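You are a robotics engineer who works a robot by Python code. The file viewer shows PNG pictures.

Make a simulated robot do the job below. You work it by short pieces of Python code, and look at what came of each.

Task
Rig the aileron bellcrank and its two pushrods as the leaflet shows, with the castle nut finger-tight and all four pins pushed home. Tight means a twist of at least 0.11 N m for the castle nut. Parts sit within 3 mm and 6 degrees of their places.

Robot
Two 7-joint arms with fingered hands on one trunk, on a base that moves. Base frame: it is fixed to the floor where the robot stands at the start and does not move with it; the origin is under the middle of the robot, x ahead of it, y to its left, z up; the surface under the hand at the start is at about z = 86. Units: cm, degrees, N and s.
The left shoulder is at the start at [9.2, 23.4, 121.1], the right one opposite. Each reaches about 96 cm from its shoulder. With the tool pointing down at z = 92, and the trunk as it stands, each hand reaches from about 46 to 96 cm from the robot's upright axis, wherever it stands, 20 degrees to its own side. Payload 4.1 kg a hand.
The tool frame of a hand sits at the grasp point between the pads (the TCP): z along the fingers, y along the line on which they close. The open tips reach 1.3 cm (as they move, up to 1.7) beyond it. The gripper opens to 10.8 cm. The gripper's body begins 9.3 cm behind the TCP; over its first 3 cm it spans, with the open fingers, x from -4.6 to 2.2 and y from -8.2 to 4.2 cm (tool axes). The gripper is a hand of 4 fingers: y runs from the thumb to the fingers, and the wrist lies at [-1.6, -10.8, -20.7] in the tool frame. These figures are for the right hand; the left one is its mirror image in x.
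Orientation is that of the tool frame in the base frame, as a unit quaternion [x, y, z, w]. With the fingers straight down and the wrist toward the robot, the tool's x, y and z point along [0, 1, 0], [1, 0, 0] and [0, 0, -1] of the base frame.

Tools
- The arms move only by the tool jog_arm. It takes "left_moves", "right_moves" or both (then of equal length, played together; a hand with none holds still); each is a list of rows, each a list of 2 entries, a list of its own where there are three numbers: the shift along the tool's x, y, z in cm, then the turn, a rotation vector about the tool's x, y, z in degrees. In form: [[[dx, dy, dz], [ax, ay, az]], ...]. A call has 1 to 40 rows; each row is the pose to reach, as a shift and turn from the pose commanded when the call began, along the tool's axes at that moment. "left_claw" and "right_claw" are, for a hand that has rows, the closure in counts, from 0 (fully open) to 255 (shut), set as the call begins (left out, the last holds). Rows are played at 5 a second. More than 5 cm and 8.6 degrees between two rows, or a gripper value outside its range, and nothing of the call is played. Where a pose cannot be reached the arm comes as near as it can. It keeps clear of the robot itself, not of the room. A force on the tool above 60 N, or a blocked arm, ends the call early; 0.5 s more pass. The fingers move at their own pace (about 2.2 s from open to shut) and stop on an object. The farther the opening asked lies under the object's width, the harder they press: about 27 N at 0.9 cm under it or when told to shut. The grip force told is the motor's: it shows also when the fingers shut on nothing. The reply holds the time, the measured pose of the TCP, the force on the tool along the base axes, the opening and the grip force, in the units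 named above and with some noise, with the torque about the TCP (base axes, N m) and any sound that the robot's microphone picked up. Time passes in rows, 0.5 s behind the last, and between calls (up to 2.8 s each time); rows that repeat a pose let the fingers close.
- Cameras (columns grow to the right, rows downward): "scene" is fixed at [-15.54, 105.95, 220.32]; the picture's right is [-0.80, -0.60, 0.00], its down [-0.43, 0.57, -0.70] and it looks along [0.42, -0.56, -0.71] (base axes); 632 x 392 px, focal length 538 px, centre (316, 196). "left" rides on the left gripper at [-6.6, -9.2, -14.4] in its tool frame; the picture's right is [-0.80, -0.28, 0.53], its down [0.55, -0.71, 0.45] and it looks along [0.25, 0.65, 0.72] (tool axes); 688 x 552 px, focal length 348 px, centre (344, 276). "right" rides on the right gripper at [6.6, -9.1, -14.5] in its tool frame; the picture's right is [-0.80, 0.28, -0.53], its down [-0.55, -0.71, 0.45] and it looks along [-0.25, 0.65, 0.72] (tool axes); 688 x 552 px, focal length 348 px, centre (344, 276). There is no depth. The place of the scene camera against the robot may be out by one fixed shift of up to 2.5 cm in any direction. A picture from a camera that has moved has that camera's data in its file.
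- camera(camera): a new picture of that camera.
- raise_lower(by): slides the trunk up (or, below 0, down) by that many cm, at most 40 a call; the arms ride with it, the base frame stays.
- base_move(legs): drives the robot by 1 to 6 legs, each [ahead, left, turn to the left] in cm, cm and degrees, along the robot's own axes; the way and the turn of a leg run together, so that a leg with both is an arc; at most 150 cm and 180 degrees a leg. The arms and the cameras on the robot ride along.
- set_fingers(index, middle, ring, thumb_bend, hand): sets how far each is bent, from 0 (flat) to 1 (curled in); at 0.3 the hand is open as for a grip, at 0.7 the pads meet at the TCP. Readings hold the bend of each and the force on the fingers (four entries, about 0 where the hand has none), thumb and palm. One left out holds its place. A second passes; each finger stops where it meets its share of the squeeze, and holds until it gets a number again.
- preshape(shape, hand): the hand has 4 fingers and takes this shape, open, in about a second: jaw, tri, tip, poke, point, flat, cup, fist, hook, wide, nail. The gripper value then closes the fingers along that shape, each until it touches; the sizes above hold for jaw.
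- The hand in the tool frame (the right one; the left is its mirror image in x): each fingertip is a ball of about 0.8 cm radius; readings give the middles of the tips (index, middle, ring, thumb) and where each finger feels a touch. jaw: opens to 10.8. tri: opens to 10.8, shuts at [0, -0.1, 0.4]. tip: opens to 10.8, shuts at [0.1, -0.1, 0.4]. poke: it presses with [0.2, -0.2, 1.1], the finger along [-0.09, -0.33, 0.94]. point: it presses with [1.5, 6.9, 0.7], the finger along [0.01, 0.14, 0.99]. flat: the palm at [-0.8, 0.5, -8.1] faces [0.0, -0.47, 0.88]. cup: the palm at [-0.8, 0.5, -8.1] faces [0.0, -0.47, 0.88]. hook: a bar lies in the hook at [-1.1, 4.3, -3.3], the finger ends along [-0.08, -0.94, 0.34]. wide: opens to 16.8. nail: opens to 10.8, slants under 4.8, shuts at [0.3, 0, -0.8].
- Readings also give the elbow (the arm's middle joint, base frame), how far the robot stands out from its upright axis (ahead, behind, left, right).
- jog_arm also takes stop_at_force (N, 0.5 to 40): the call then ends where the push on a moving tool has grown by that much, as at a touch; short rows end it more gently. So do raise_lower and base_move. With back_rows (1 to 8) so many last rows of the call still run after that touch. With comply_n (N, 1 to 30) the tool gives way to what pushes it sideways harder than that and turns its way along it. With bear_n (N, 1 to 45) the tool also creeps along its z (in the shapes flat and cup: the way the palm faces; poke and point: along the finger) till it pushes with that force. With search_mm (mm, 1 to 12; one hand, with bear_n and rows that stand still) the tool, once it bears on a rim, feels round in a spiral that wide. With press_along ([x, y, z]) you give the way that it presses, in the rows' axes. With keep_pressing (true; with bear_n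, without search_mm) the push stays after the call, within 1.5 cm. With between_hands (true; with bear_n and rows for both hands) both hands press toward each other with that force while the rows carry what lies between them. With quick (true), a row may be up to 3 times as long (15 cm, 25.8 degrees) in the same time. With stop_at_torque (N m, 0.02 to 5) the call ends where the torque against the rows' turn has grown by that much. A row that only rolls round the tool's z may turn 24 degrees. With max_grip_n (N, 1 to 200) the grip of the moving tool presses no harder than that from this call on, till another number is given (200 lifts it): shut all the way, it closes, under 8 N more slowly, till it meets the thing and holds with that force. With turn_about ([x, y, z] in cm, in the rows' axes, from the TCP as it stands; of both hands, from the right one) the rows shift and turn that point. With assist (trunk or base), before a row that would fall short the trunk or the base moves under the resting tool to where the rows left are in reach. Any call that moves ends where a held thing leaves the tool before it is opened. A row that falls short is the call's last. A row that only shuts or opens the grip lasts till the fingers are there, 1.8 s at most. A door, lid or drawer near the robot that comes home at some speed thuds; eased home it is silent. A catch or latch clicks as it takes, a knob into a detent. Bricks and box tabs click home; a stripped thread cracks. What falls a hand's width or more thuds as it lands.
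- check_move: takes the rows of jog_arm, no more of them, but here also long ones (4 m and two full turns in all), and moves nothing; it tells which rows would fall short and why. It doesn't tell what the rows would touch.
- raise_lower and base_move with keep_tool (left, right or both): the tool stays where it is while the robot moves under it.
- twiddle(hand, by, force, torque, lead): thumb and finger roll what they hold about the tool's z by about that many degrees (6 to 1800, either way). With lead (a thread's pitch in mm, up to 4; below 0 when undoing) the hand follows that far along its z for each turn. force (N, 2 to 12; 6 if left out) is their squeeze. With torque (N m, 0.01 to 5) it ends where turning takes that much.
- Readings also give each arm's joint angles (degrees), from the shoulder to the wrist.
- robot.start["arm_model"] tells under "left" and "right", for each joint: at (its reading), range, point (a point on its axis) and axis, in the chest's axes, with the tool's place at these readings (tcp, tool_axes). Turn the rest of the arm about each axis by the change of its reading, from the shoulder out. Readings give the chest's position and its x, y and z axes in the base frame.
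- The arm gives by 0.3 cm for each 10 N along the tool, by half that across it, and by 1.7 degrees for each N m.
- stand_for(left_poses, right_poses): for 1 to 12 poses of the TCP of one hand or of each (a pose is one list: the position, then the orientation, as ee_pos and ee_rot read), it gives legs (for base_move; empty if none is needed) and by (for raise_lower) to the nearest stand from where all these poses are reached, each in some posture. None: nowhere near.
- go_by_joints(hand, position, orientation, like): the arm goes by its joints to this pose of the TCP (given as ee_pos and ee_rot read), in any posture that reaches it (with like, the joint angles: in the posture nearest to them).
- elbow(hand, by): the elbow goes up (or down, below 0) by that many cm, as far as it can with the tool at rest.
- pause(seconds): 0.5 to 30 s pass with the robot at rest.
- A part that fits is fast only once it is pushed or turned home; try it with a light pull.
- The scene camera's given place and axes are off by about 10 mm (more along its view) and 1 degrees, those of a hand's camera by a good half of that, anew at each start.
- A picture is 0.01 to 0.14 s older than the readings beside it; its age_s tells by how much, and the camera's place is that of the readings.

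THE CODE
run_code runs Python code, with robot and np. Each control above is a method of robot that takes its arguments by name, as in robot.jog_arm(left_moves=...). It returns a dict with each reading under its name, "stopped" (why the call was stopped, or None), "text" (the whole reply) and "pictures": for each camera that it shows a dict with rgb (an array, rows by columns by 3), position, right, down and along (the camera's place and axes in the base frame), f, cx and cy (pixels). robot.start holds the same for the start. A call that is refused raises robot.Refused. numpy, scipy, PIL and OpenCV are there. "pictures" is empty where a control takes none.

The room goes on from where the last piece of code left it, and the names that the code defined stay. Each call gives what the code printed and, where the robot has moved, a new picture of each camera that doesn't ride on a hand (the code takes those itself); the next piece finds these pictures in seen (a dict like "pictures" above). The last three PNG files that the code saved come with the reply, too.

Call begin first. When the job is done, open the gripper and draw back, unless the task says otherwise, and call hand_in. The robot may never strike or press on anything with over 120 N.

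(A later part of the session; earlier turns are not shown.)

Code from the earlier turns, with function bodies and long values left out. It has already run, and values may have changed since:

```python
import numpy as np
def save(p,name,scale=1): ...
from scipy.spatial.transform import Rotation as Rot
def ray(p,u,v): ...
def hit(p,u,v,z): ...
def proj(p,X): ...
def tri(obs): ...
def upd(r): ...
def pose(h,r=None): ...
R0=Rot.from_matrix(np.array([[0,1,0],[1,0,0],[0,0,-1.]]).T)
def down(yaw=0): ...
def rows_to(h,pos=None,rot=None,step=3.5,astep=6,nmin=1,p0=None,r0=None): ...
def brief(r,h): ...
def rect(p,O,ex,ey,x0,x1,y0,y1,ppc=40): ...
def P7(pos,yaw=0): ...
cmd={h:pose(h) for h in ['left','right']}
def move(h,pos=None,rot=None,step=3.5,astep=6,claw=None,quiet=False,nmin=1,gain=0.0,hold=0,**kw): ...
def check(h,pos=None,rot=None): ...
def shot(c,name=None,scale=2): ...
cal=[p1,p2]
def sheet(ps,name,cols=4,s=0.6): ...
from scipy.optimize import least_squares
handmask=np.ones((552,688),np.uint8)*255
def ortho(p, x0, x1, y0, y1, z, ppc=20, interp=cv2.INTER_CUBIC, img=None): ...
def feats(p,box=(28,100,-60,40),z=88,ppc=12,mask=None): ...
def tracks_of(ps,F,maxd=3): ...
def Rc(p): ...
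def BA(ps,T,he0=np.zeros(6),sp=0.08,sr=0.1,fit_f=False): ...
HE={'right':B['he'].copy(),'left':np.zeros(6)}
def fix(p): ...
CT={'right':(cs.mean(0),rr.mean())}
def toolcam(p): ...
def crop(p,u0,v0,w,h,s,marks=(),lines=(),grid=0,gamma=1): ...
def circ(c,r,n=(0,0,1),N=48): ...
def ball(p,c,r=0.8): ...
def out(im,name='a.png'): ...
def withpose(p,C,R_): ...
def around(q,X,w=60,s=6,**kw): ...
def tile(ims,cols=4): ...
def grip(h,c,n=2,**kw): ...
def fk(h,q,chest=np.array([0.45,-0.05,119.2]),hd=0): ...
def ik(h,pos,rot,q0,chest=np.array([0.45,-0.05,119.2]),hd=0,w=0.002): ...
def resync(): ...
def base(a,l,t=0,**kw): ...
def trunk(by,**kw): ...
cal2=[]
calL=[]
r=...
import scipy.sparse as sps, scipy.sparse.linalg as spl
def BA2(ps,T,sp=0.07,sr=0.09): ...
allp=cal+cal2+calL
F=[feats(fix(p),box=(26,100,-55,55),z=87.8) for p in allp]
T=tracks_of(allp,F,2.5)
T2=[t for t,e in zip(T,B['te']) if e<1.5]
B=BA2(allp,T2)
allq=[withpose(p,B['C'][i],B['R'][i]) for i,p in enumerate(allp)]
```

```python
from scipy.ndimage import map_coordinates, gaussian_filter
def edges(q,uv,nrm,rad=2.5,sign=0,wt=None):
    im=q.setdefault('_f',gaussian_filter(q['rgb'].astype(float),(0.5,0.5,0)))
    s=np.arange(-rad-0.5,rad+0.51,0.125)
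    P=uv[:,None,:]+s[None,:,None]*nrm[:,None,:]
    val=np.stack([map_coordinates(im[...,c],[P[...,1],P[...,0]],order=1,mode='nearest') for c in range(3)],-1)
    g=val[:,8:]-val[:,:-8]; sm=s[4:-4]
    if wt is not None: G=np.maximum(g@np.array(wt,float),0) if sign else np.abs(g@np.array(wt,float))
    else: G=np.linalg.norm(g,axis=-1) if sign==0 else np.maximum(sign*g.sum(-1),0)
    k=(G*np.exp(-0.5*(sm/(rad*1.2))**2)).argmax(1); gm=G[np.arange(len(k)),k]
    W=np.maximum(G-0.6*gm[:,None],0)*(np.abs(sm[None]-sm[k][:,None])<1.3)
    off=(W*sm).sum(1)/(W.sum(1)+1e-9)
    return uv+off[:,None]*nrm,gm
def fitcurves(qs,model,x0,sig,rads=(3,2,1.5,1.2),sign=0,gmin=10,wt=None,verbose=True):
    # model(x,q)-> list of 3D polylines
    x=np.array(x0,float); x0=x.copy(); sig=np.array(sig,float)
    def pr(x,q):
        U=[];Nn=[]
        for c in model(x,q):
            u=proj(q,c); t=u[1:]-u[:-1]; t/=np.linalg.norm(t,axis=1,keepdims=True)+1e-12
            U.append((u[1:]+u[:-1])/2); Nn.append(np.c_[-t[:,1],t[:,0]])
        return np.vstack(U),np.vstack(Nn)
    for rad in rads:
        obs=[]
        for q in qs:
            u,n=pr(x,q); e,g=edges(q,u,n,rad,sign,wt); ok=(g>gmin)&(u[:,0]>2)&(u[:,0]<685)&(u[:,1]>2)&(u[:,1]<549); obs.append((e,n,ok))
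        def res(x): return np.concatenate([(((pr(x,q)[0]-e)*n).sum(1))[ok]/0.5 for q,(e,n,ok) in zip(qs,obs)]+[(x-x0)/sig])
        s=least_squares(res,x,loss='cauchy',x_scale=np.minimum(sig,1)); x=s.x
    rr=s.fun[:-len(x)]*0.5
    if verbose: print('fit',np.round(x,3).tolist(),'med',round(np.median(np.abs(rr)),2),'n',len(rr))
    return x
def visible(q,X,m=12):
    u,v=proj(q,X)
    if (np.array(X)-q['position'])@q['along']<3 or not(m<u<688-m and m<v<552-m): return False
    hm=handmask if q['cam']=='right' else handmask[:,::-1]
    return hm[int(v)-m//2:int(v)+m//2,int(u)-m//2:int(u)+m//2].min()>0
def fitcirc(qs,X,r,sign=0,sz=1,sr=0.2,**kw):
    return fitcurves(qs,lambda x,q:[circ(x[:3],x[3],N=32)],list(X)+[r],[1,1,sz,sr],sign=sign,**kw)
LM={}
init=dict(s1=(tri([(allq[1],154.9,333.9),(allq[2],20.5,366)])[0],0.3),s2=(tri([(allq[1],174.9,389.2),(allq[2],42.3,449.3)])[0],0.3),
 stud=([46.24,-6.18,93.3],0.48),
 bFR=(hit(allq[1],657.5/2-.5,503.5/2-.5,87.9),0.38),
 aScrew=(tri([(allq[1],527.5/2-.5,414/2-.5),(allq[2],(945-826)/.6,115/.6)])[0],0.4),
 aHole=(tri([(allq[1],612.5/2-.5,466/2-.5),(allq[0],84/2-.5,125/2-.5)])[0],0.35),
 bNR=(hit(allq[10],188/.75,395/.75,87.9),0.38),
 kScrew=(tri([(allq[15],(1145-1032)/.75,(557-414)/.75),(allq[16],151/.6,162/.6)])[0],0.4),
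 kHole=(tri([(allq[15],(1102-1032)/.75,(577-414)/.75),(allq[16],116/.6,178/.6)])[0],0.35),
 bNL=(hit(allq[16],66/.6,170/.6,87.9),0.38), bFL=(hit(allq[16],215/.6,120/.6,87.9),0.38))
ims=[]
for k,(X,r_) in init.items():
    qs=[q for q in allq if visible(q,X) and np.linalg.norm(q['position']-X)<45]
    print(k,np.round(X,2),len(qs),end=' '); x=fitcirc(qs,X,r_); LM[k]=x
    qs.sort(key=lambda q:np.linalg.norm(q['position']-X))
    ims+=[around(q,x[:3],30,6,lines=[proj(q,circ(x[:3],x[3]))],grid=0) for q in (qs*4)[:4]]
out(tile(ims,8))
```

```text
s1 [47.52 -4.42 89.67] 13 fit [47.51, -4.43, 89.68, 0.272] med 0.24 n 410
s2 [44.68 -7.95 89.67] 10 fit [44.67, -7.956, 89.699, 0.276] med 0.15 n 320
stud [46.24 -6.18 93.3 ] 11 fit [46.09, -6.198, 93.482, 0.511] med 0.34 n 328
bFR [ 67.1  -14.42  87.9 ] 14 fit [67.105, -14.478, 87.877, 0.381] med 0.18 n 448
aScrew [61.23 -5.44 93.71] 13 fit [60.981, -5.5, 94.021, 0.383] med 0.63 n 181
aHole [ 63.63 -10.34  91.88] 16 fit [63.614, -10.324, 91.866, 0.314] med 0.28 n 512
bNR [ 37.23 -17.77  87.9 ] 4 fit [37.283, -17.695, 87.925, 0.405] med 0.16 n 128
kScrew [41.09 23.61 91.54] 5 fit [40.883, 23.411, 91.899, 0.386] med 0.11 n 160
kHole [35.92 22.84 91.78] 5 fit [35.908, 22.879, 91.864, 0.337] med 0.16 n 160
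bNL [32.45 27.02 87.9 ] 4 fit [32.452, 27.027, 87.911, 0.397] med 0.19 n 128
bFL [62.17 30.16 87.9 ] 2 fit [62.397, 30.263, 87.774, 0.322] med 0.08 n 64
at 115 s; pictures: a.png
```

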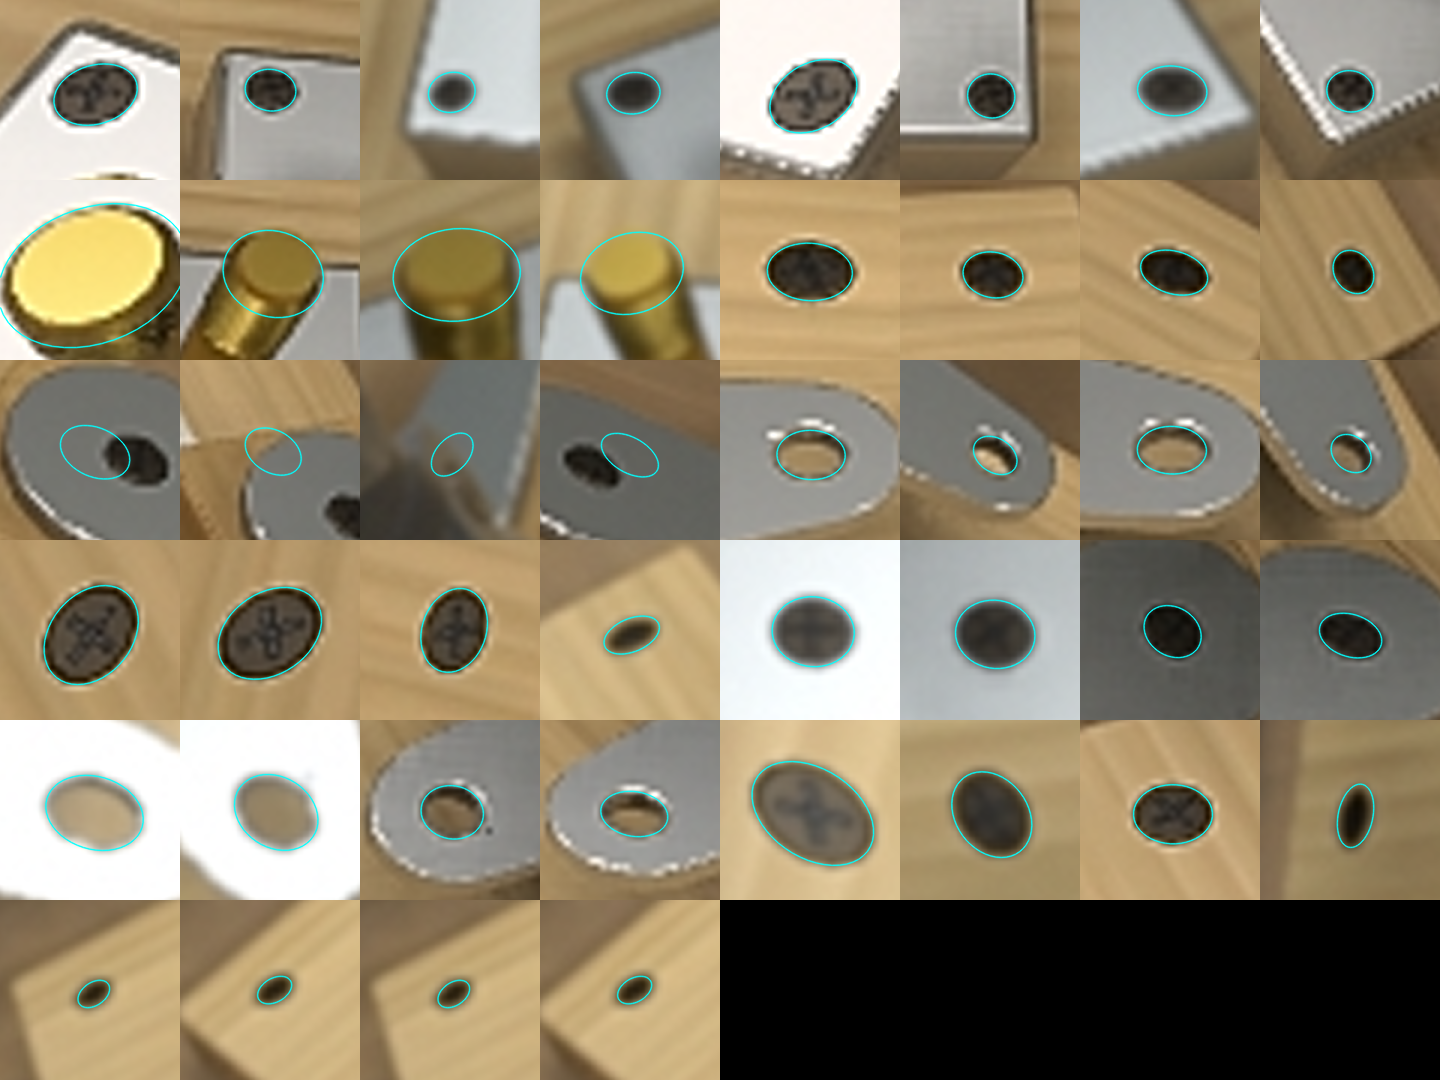

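```python
STUD=np.array([46.09,-6.193]); YAW=6.17
def bd(u,v,z): 
    c,s=np.cos(np.radians(YAW)),np.sin(np.radians(YAW)); return np.array([STUD[0]+c*u-s*v,STUD[1]+s*u+c*v,z])
def tob(X):
    c,s=np.cos(np.radians(YAW)),np.sin(np.radians(YAW)); d=np.array(X[:2])-STUD; return np.array([c*d[0]+s*d[1],-s*d[0]+c*d[1],X[2]])
X=bd(17,-1,91.9); qs=[q for q in allq if visible(q,X) and np.linalg.norm(q['position']-X)<45]; LM['aScrew']=fitcirc(qs,X,0.38)
def best(X,n=4,qs=None):
    qs=[q for q in (qs or allq) if visible(q,X)]; qs.sort(key=lambda q:np.linalg.norm(q['position']-X)); return qs[:n]
out(tile([around(q,[64,-35,87.5],130,4) for q in best([64,-35,87.5],6)],3),'a.png')
out(tile([around(q,[47,-28,89],200,2.6,grid=20) for q in best([47,-28,89],6)],3),'b.png')
out(tile([around(q,[33,34,87],70,6,gamma=0.7) for q in best([33,34,87],4)]+[around(q,[49,35.5,87],70,6,gamma=0.7) for q in best([49,35.5,87],4)],4),'c.png')
```

```text
fit [63.097, -5.36, 91.888, 0.38] med 0.18 n 384
at 115 s; pictures: a.png, b.png, c.png
```

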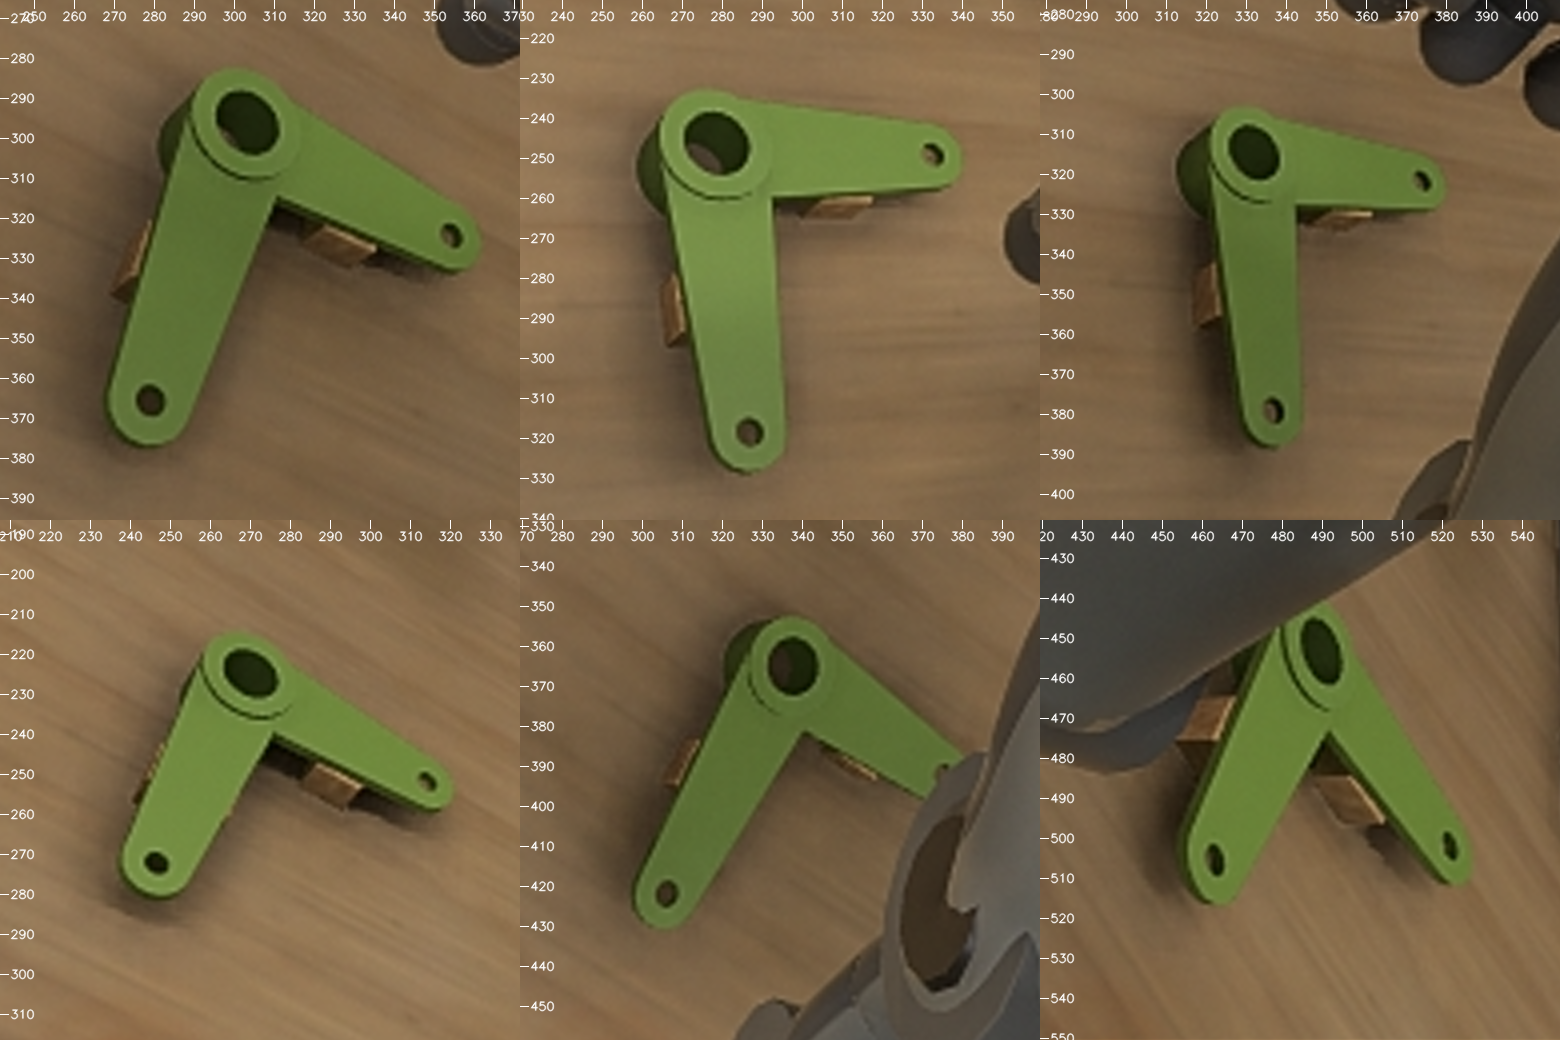

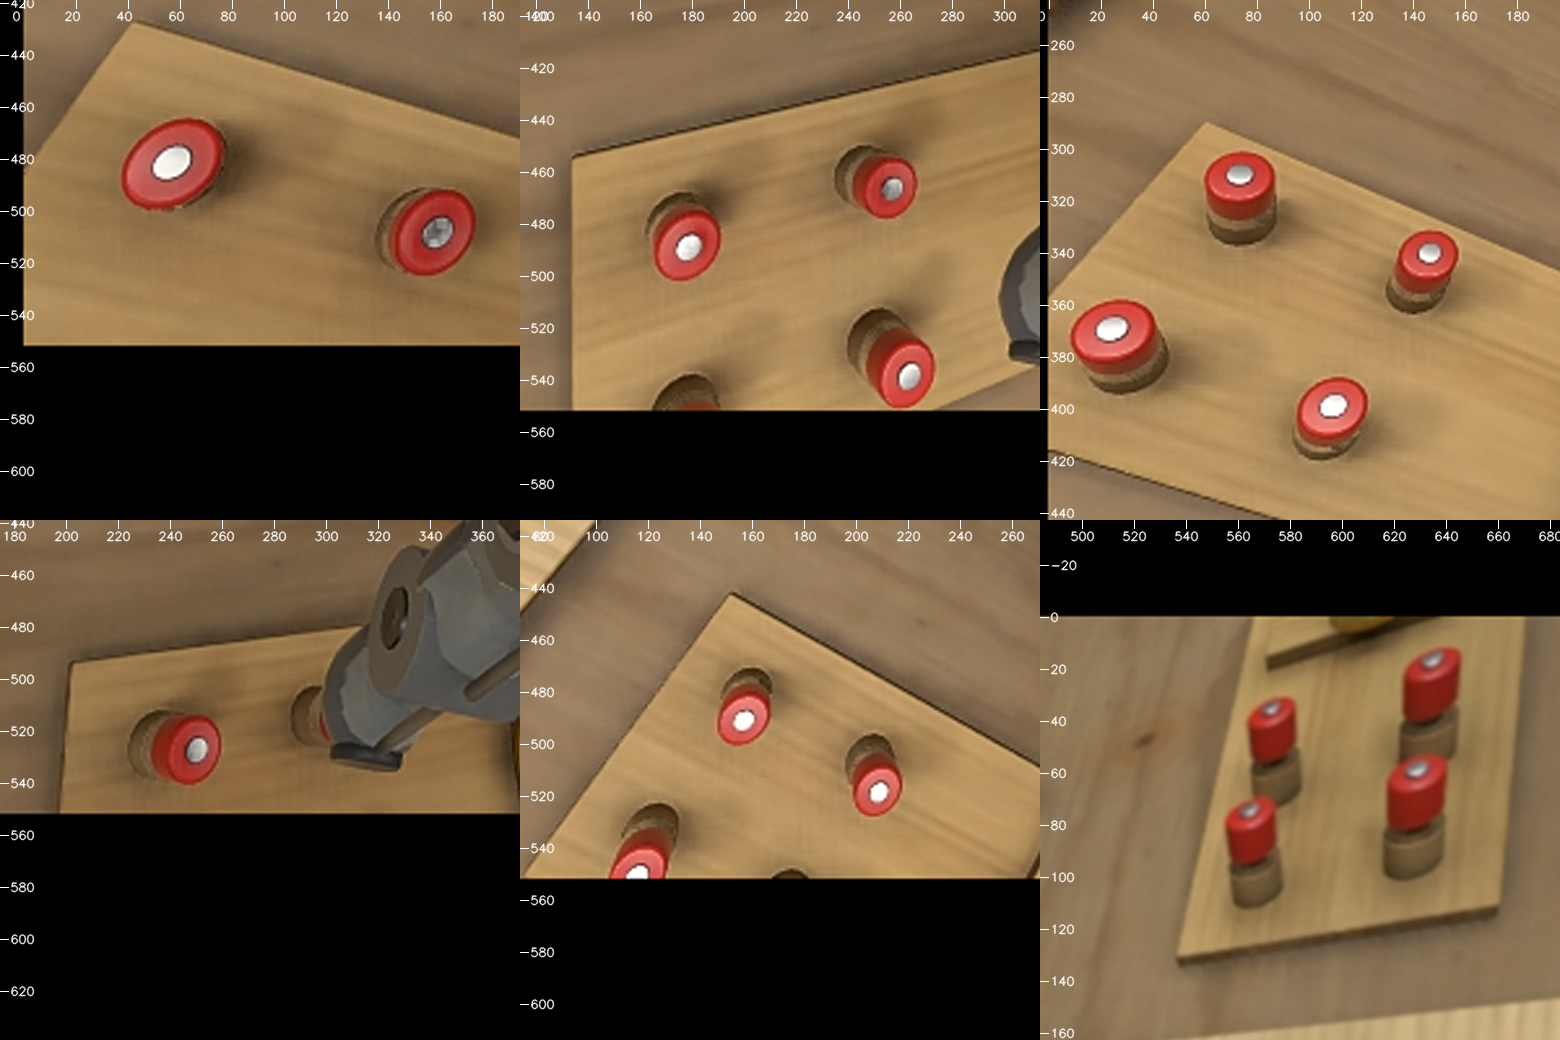

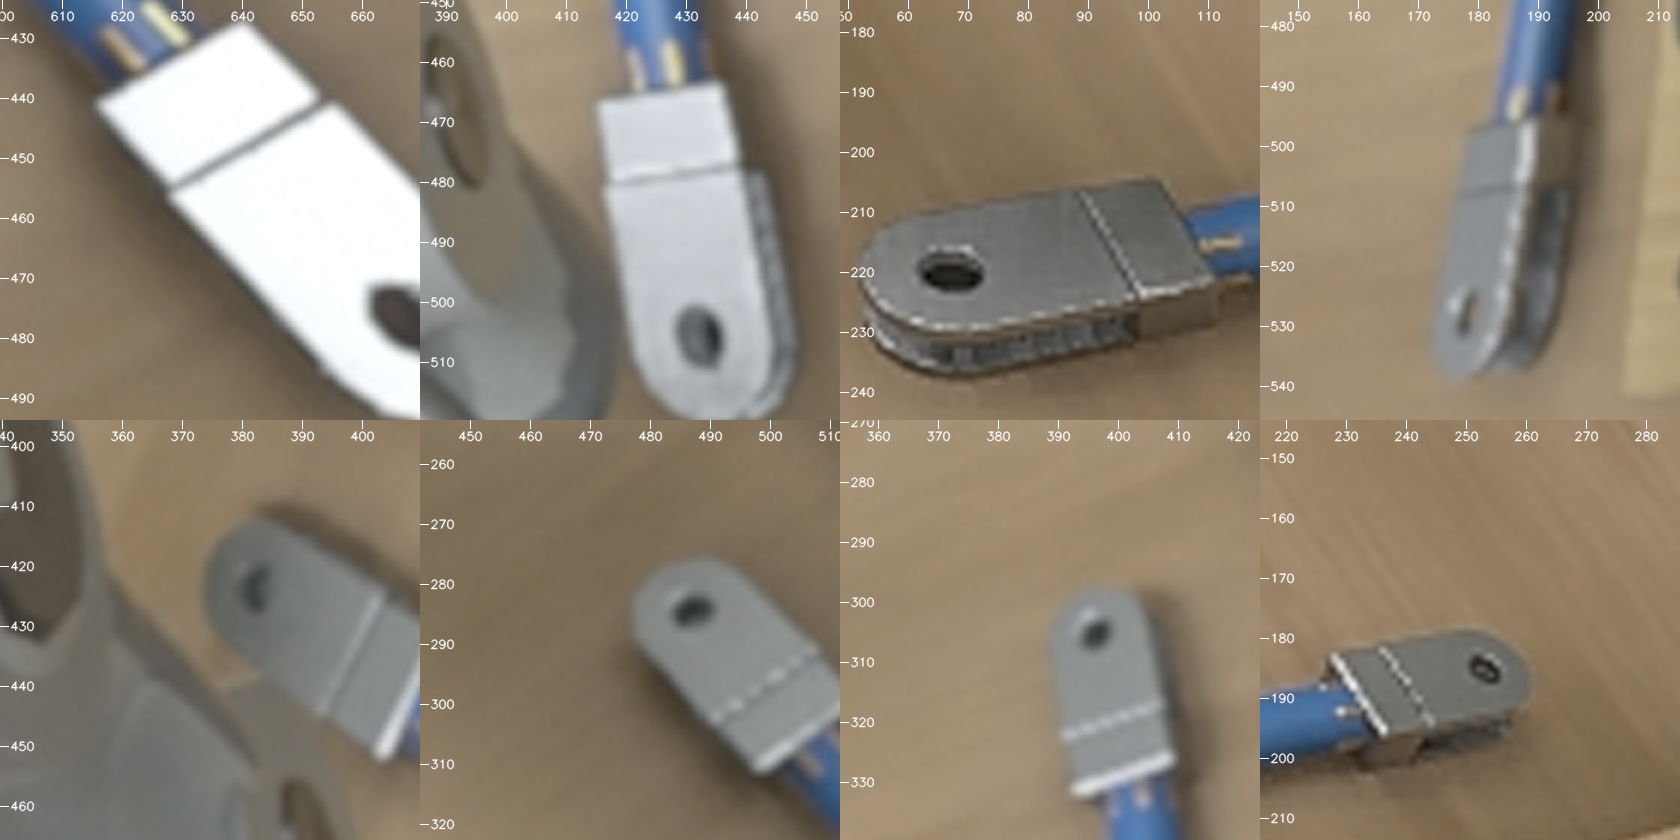

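```python
q0=allq[0]
init=dict(cHub=(tri([(allq[9],303.5,296),(allq[8],278.5,246),(q0,270,224.5)])[0],0.75),
 cLong=(tri([(allq[9],279,365.5),(allq[8],287,318.5),(q0,246.5,272)])[0],0.32),
 cShort=(tri([(allq[9],354.5,324),(allq[8],333,249),(q0,314.3,251.7)])[0],0.32),
 pin1=(tri([(allq[9],57,481),(allq[8],179,488),(q0,73.5,310)])[0],0.3),
 pin2=(tri([(allq[9],159,508),(allq[8],257,466),(q0,146.5,340)])[0],0.3),
 pin3=(tri([(allq[8],263.5,538.5),(q0,109.5,399)])[0],0.3))
init['pin4']=(hit(q0,24,369,init['pin1'][0][2]),0.3)
init['washer']=(tri([(q0,465.5/2-.5,831/2-.5),(allq[1],921/2-.5,1024/2-.5)])[0],1.35)
init['bushTop']=([86.18,6.55,88.51],0.5)
ims=[]
for k,(X,r_) in init.items():
    qs=best(X,6)
    print(k,np.round(X,2),len(qs),end=' '); x=fitcirc(qs,X,r_); LM[k]=x
    ims+=[around(q,x[:3],45,4,lines=[proj(q,circ(x[:3],x[3]))],grid=0) for q in (qs*4)[:4]]
out(tile(ims,8))
for k in ['cLong','cShort']:
    d=LM[k][:3]-LM['cHub'][:3]; print(k,np.linalg.norm(d[:2]),np.degrees(np.arctan2(d[1],d[0])),d[2])
```

```text
cHub [ 66.59 -33.11  88.13] 6 fit [66.61, -33.15, 88.077, 0.821] med 0.09 n 192
cLong [ 59.62 -33.87  87.94] 6 fit [59.638, -33.898, 87.879, 0.323] med 0.1 n 192
cShort [ 67.21 -39.08  87.96] 6 fit [67.241, -39.113, 87.882, 0.308] med 0.14 n 192
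pin1 [ 47.9  -25.63  90.13] 6 fit [47.885, -25.622, 90.197, 0.259] med 0.12 n 192
pin2 [ 48.42 -30.61  90.16] 6 fit [48.424, -30.605, 90.139, 0.257] med 0.2 n 192
pin3 [ 44.03 -31.08  90.19] 5 fit [44.041, -31.069, 90.137, 0.257] med 0.28 n 160
pin4 [ 43.51 -26.07  90.13] 3 fit [43.51, -26.076, 90.135, 0.255] med 0.19 n 96
washer [ 47.19 -39.27  87.74] 4 fit [47.178, -39.295, 87.729, 1.461] med 0.18 n 126
bushTop [86.18  6.55 88.51] 6 fit [86.119, 6.607, 88.6, 0.528] med 0.18 n 192
cLong 7.012598801410333 -173.88449147317598 -0.1977901358029186
cShort 5.995562992721803 -83.95960227663181 -0.19533006525836072
at 115 s; pictures: a.png
```

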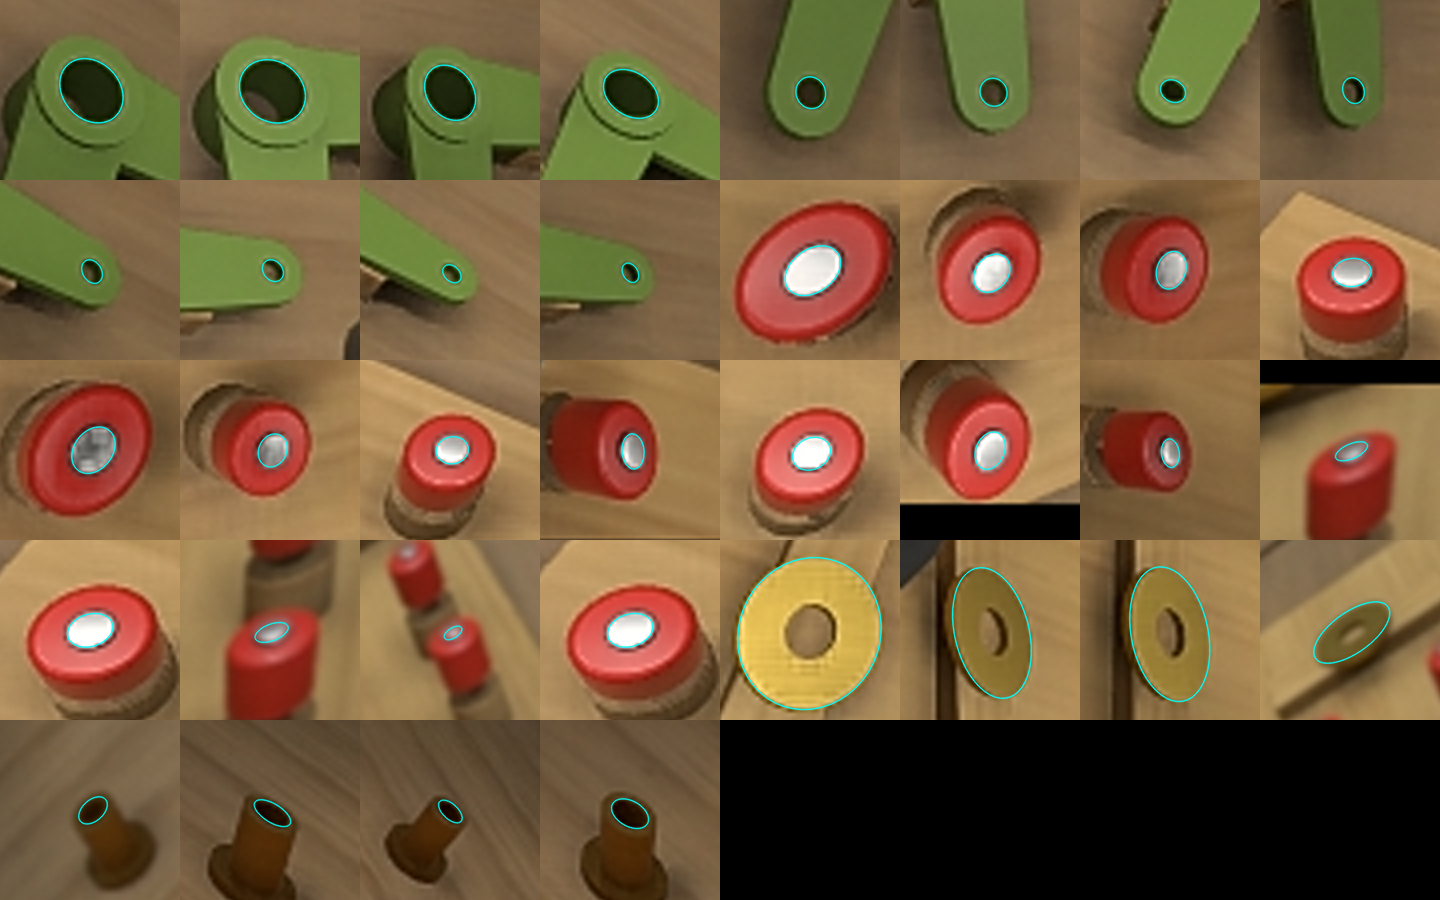

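```python
# map for later localisation
MAPD=[];MAPX=[];MAPI=[]
for k,(t,e) in enumerate(zip(T2,B['te'])):
    if e>0.8: continue
    for (i,u,v) in t:
        for j in np.where(np.abs(F[i][1]-[u,v]).max(1)<0.02)[0]:
            MAPD.append(F[i][2][j]);MAPX.append(B['X'][k]);MAPI.append(k)
MAPD=np.array(MAPD);MAPX=np.array(MAPX);MAPI=np.array(MAPI)
FIXED=['s1','s2','bFR','aScrew','bNR','kScrew','bNL']
def localize(p,use=None,verbose=True):
    q=fix(p); XY,uv,d=feats(q,box=(26,100,-55,55),z=87.8)
    pr=proj(q,MAPX); X=[];U=[];seen_=set()
    for j in range(len(uv)):
        c=np.where(np.abs(pr-uv[j]).max(1)<5)[0]
        if len(c)==0: continue
        dd=np.linalg.norm(MAPD[c]-d[j],axis=1); b=c[dd.argmin()]
        if dd.min()<220 and MAPI[b] not in seen_: seen_.add(MAPI[b]);X.append(MAPX[b]);U.append(uv[j])
    X=np.array(X).reshape(-1,3);U=np.array(U).reshape(-1,2); R_=Rot.from_matrix(Rc(q)); C=q['position']
    mk=lambda e:withpose(q,C+e[:3],Rot.from_rotvec(e[3:],degrees=True)*R_)
    pri=np.array([.07]*3+[.09]*3); e=np.zeros(6); W=np.ones(len(X))/0.35
    def solve(e):
        for it in range(6):
            w=W/np.sqrt(1+((proj(mk(e),X)-U)**2).sum(1)/(max(0.4,2/(it+1)))**2)
            e=least_squares(lambda e:np.r_[((proj(mk(e),X)-U)*w[:,None]).ravel(),e/pri],e).x
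        return e
    if len(X): e=solve(e)
    used=[]
    for k in (FIXED if use is None else use):
        L_=LM[k]; qq=mk(e); u0=proj(qq,L_[:3])
        if not(10<u0[0]<678 and 10<u0[1]<542) or np.linalg.norm(C-L_[:3])>50: continue
        x=fitcurves([qq],lambda x,q:[circ([x[0],x[1],L_[2]],x[2],N=32)],[L_[0],L_[1],L_[3]],[.3,.3,.03],verbose=False)
        uu=proj(qq,circ([x[0],x[1],L_[2]],x[2],N=24)); cu=proj(qq,[x[0],x[1],L_[2]]); n=(uu-cu)/np.linalg.norm(uu-cu,axis=1,keepdims=True)
        ee,g=edges(qq,uu,n,1.0,sign=1)
        if (g>25).mean()>0.85 and np.median(np.linalg.norm(ee-uu,axis=1))<0.4:
            X=np.vstack([X,L_[:3]]);U=np.vstack([U,cu]);W=np.r_[W,1/0.12];used.append(k)
    if len(X): e=solve(e)
    qq=mk(e); qq.pop('_f',None)
    if verbose: print('loc',p['cam'],len(X),used,'corr',e,'med',np.median(np.linalg.norm(proj(qq,X)-U,axis=1)).round(2) if len(X) else None)
    if p['cam'] in CT:
        tc=toolcam(p); Rt=Rot.from_matrix(Rc(qq))*Rot.from_matrix(Rc(tc)).inv(); qq['vrot']=Rt; qq['vtcp']=qq['position']-Rt.apply(tc['position'])
    return qq
for h,ps in [('right',cal[2:]+cal2),('left',calL)]:
    cs=np.array([p['rot'].inv().apply(p['position']-p['tcp']) for p in ps]); rr=Rot.concatenate([p['rot'].inv()*Rot.from_matrix(Rc(p)) for p in ps])
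    CT[h]=(cs.mean(0),rr.mean()); print(h,cs.mean(0),cs.std(0)); print((rr.mean().as_matrix().T*100))
def look(h,name=None,**kw):
    q=localize(shot(h),**kw)
    if name: save(q,name,2)
    print('  vtcp',q['vtcp'],'vrot',(q['vrot']*R0.inv()).as_rotvec(degrees=True),'cmd',cmd[h][0])
    return q
r=move('left',[42,42,118],down(0),hold=1)
r=move('right',[50,-20,114],down(20),hold=1)
r=base(15,10); r=trunk(-5)
print(check('right',[86.1,6.6,88.3],down(35)))
r=move('right',[80,-2,102],down(35),hold=2)
q=look('right','a.png')
```

```text
right [  6.62  -9.16 -14.41] [0.09 0.08 0.09]
[[-79.79  28.33 -53.21]
 [-54.9  -70.59  44.76]
 [-24.88  64.92  71.87]]
left [ -6.52  -9.14 -14.49] [0.09 0.1  0.06]
[[-79.81 -28.23  53.24]
 [ 54.86 -70.58  44.82]
 [ 24.92  64.97  71.82]]
left t 118.4 pos [ 42.11  42.04 118.04] rot [-0.16  0.   -0.24] F [0.1, 0.4, 1.0] T [0.0, 0.01, 0.0] w 10.78 g 0.1 stopped None
right t 120.1 pos [ 49.85 -19.99 113.99] rot [ 0.    0.33 19.7 ] F [0.1, 0.0, -0.8] T [0.02, -0.01, 0.0] w 4.45 g 0.0 stopped None
base [0.08, 10.09, 0.1] None
trunk [0.28, 9.96, 115.15] None
True
right t 127.4 pos [ 79.89  -2.1  102.08] rot [ 0.    0.16 34.97] F [-1.0, -0.1, -1.6] T [0.0, 0.0, -0.01] w 4.45 g 0.0 stopped None
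loc right 4 [] corr [-0.03 -0.01 -0.01 -0.01  0.03 -0.01] med 0.45
  vtcp [ 79.99  -2.13 102.02] vrot [-0.04  0.1  35.03] cmd [ 80.  -2. 102.]
at 127 s; pictures: scene, a.png
```

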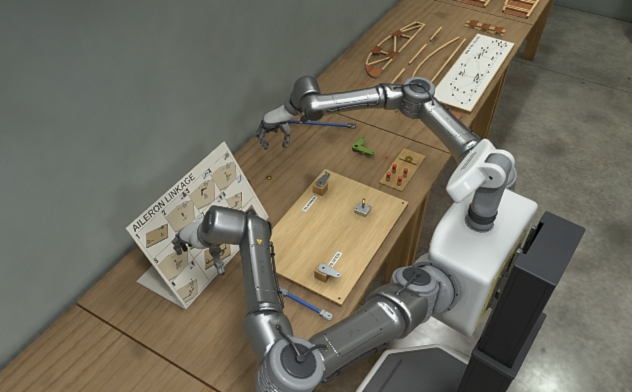

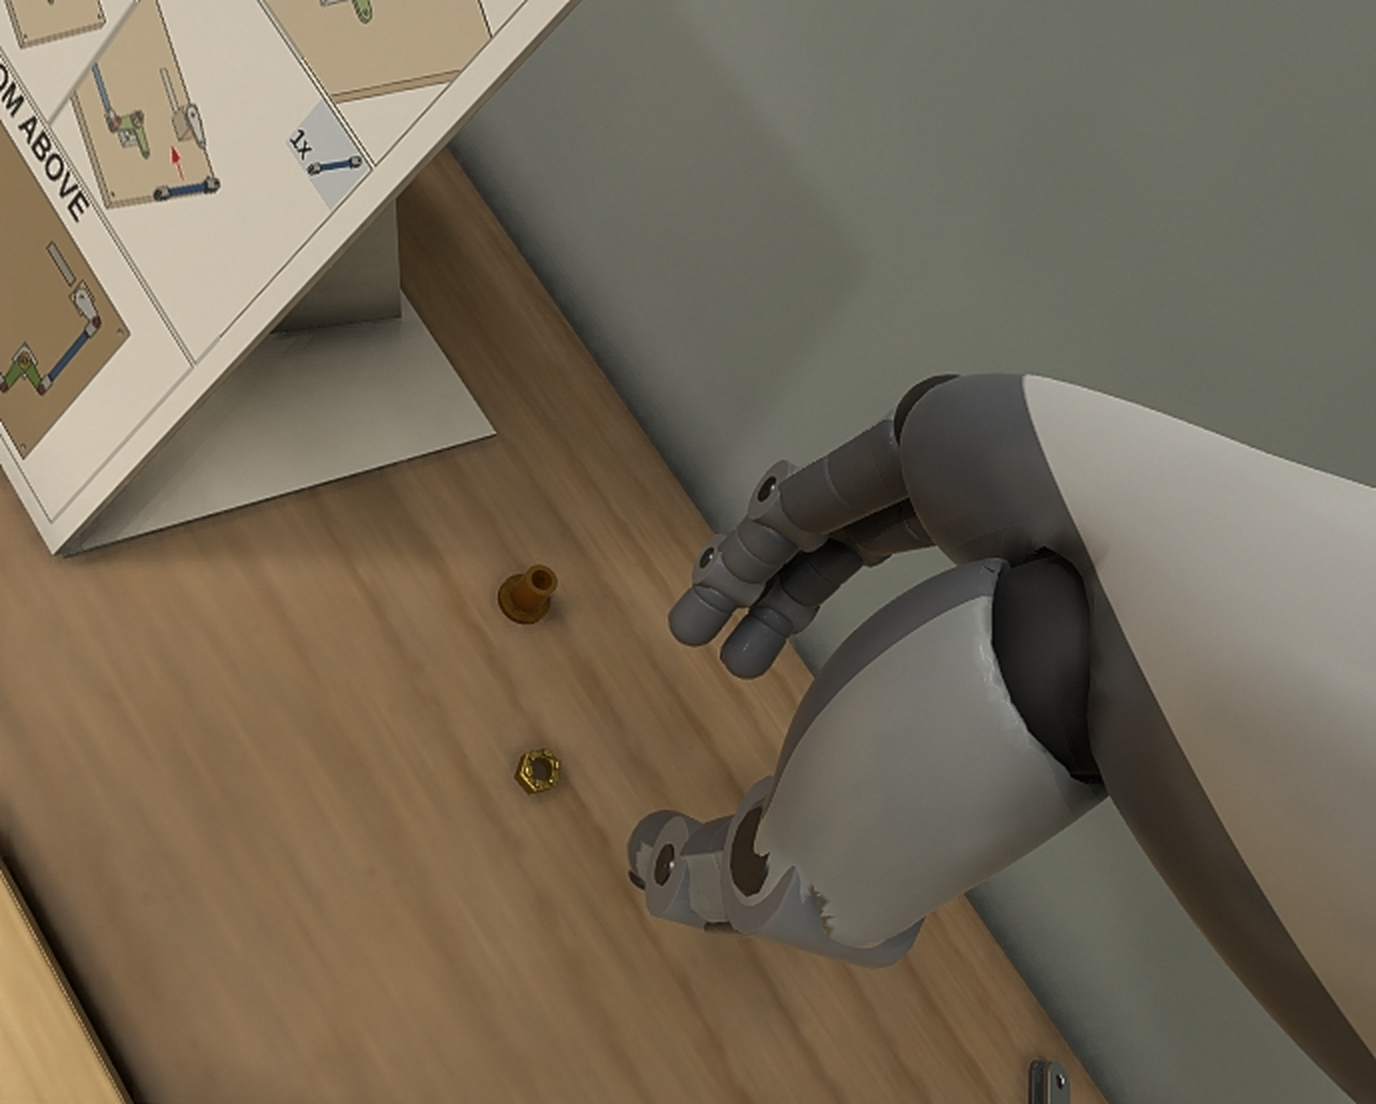

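```python
qn=[q]
r=move('right',[83,1,94],down(35),hold=2,claw=170); qn.append(look('right'))
r=move('right',[86.0,6.5,92],down(35),hold=2,stop_at_force=5); qn.append(look('right','b.png'))
x=fitcirc(qn+best(LM['bushTop'][:3],4),LM['bushTop'][:3],0.53); print(x)
out(tile([around(q,x[:3]-[0,0,1],70,6,gamma=0.7,lines=[proj(q,circ(x[:3],x[3])),proj(q,circ(x[:3],0.8)),proj(q,circ([x[0],x[1],86.47],1.3))]) for q in qn]+[around(q,[82.74,-1.05,86.6],50,8,gamma=0.7) for q in qn[:2]],3))
```

```text
right t 128.6 pos [82.86  0.85 94.2 ] rot [ 0.    0.16 34.97] F [0.1, -0.9, -0.3] T [-0.02, 0.02, 0.0] w 3.51 g 0.1 stopped None
loc right 0 [] corr [0. 0. 0. 0. 0. 0.] med None
  vtcp [82.98  0.77 94.18] vrot [-0.13  0.11 35.05] cmd [83.  1. 94.]
right t 131.8 pos [85.88  6.47 92.2 ] rot [ 0.    0.16 34.97] F [0.0, -0.2, 1.4] T [-0.02, 0.01, 0.0] w 3.51 g 0.1 stopped None
loc right 0 [] corr [0. 0. 0. 0. 0. 0.] med None
  vtcp [86.03  6.47 92.15] vrot [-0.07  0.03 35.11] cmd [86.   6.5 92. ]
fit [86.286, 6.653, 88.494, 0.545] med 0.27 n 210
[86.29  6.65 88.49  0.54]
at 132 s; pictures: scene, b.png, a.png
```

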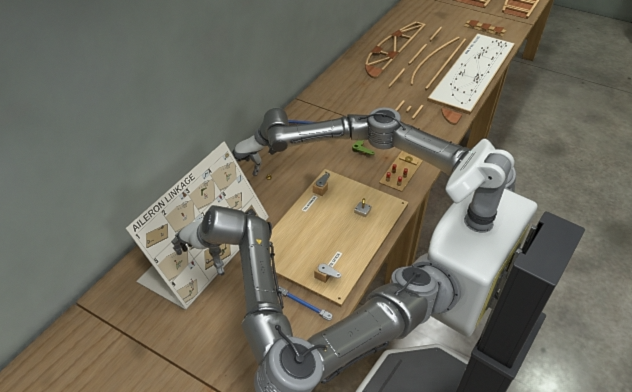

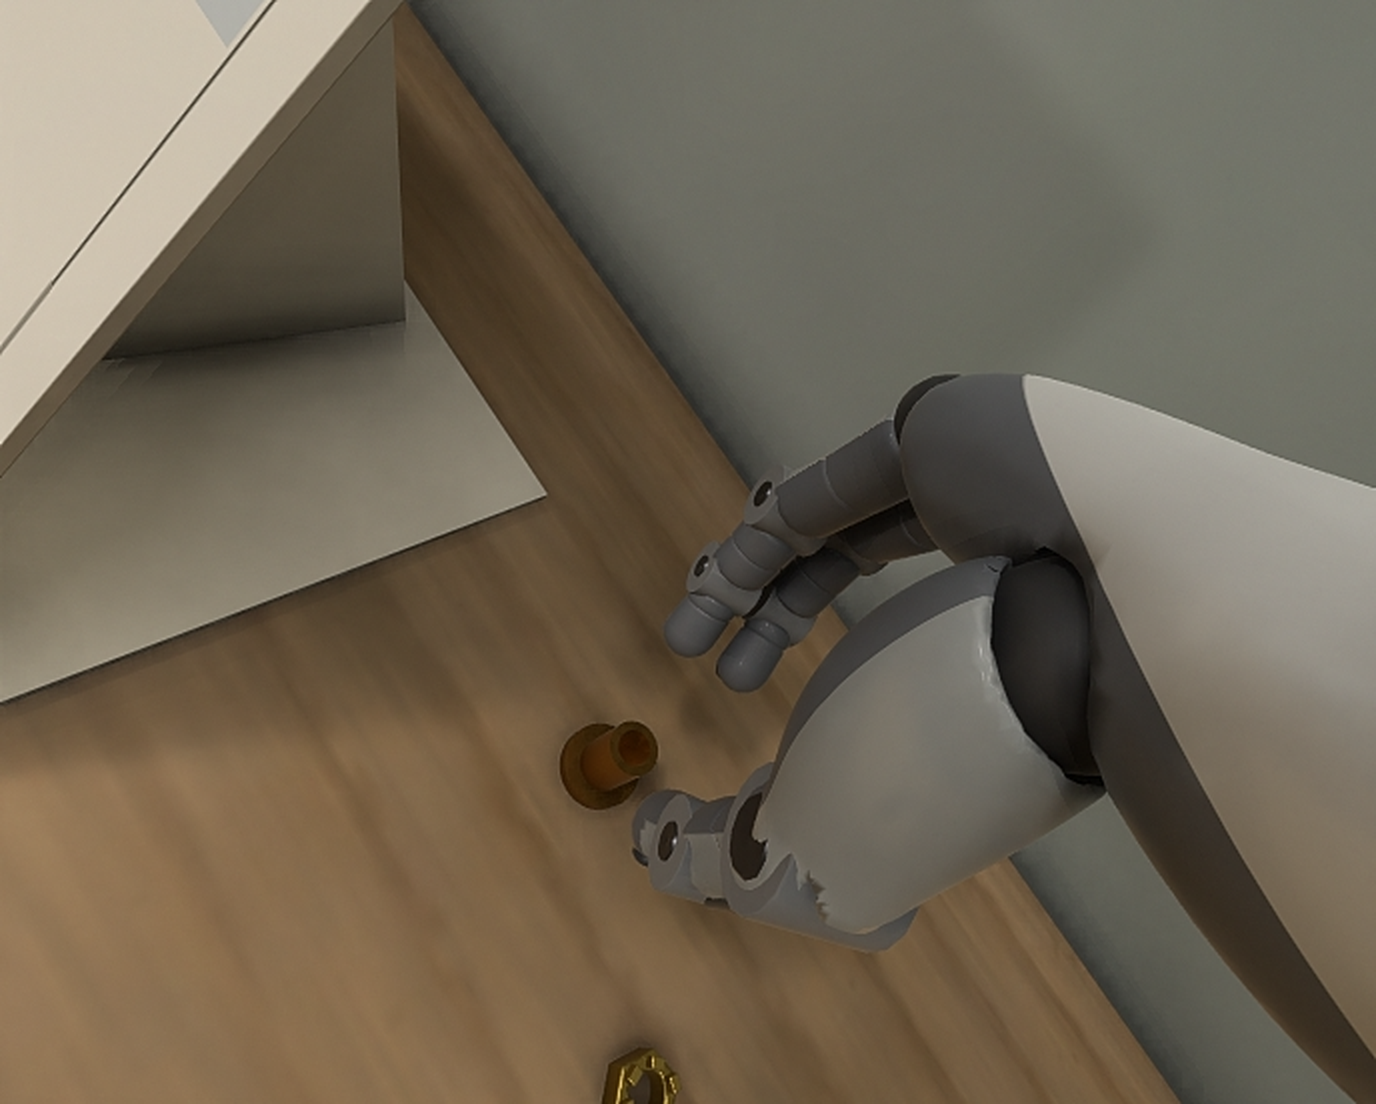

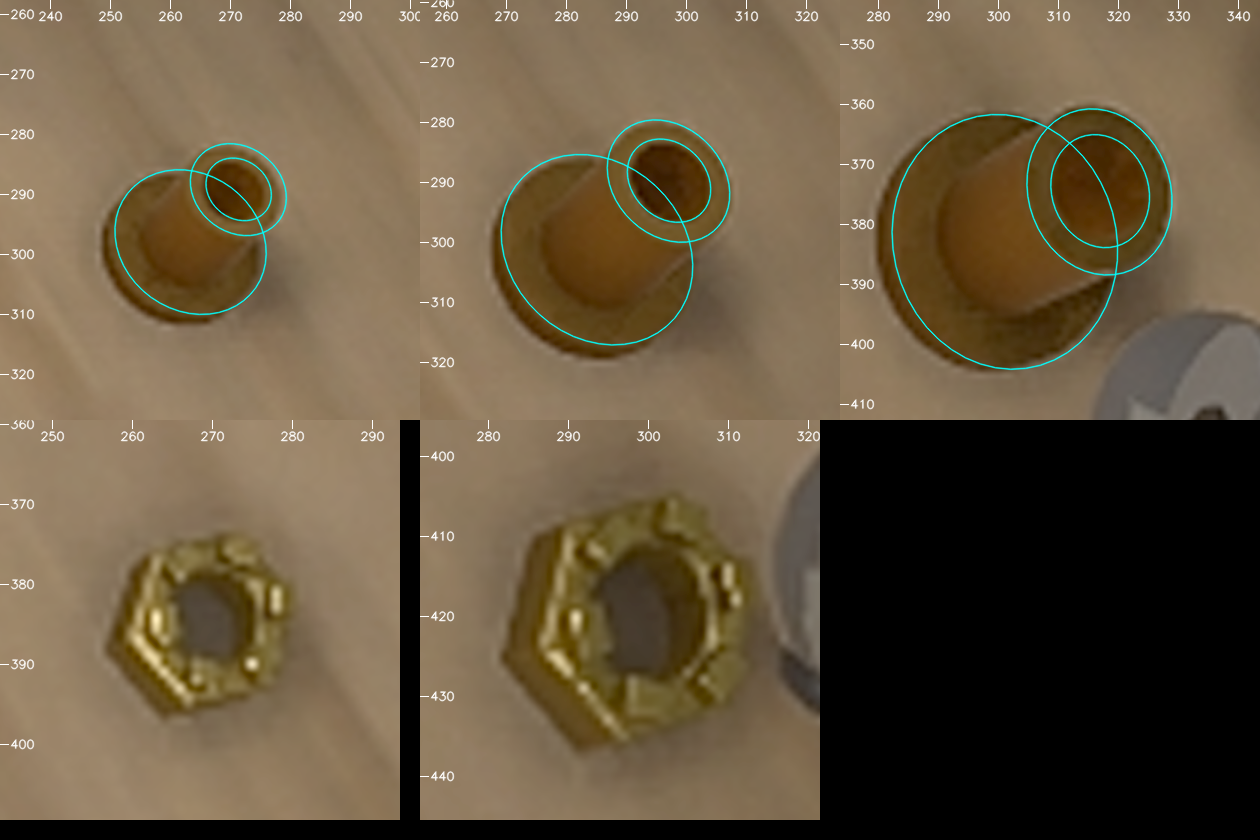

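```python
r=move('right',[86.14,6.6,88.1],down(35),step=1,hold=2,stop_at_force=4)
qa_=look('right')
def fing(r,h): print('  w',r[h+'_grip_width'],'g',r[h+'_grasp_force'],'ff',r[h+'_finger forces'],'tips',r[h+'_fingertips'])
r=grip('right',255,10,max_grip_n=7); brief(r,'right'); fing(r,'right'); print(r['text'])
qb_=look('right')
out(tile([crop(q,280,300,140,140,5,gamma=0.7,grid=20) for q in [qa_,qb_]],2))
```

```text
right t 134.3 pos [86.14  6.59 88.22] rot [ 0.    0.16 34.97] F [0.6, 1.0, -0.3] T [0.0, 0.01, -0.01] w 3.51 g 0.1 stopped None
loc right 0 [] corr [0. 0. 0. 0. 0. 0.] med None
  vtcp [86.12  6.55 88.1 ] vrot [-0.01  0.11 35.03] cmd [86.14  6.6  88.1 ]
right t 138.2 pos [86.14  6.58 88.23] rot [ 0.    0.16 34.97] F [0.0, -0.4, -0.5] T [-0.01, -0.04, 0.02] w 0.0 g 7.1 stopped None
  w 0.0 g 7.1 ff [0.0, 0.0, 0.0, 0.1, 0.0, 0.1] tips [[0.83, 0.51, 0.45], [-1.01, 0.27, 0.4], [-2.73, -0.35, -7.15], [0.13, -0.46, 0.2]]
time: 138.2
left_ee_pos: [56.86, 51.96, 113.01]
left_ee_rot: [0.708, 0.706, -0.002, 0.001]
left_ft_force: [-0.3, -0.3, 0.5]
left_mean force: [0.19, -0.06, -0.08]
left_wrist_torque: [-0.01, 0.02, -0.04]
left_grip_width: 10.78
left_grasp_force: 0.1
left_shape: jaw
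left_bend: [0.3, 0.3, 0.3, 0.3]
left_finger forces: [0.2, 0.0, 0.1, 0.0, 0.0, 0.0]
left_fingertips: [[-0.85, 6.1, 0.39], [0.99, 6.2, 0.45], [2.88, 6.12, -0.02], [0.72, -6.15, 0.2]]
left_joint angles: [86.0, 102.0, -69.4, 124.6, 85.6, -65.5, 47.8]
left_elbow: [15.42, 69.12, 128.52]
right_ee_pos: [86.14, 6.58, 88.23]
right_ee_rot: [0.462, 0.887, -0.001, -0.001]
right_ft_force: [0.0, -0.4, -0.5]
right_mean force: [0.18, 0.05, -0.11]
right_wrist_torque: [-0.01, -0.04, 0.02]
right_grip_width: 0.0
right_grasp_force: 7.1
right_shape: tri
right_bend: [0.7, 0.71, 1.0, 0.7]
right_finger forces: [0.0, 0.0, 0.0, 0.1, 0.0, 0.1]
right_fingertips: [[0.83, 0.51, 0.45], [-1.01, 0.27, 0.4], [-2.73, -0.35, -7.15], [0.13, -0.46, 0.2]]
right_joint angles: [82.8, 24.7, -78.8, 52.2, 83.5, -45.1, 11.4]
right_elbow: [47.4, -16.36, 113.22]
right joints allow a turn about the tool's z of: [70.0, -10.0]
trunk travel left (down, up): [-65.7, 28.3]
robot x, y, heading: [0.07, 10.08, 0.1]
stands out: [92.1, 28.9, 67.6, 33.9]
chest position: [0.46, 10.06, 114.83]
chest axes: [[1.0, 0.0008, -0.0044], [-0.0008, 1.0, -0.0016], [0.0044, 0.0016, 1.0]]
loc right 0 [] corr [0. 0. 0. 0. 0. 0.] med None
  vtcp [86.12  6.55 88.1 ] vrot [-0.02  0.11 35.02] cmd [86.14  6.6  88.1 ]
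at 138 s; pictures: scene, a.png
```

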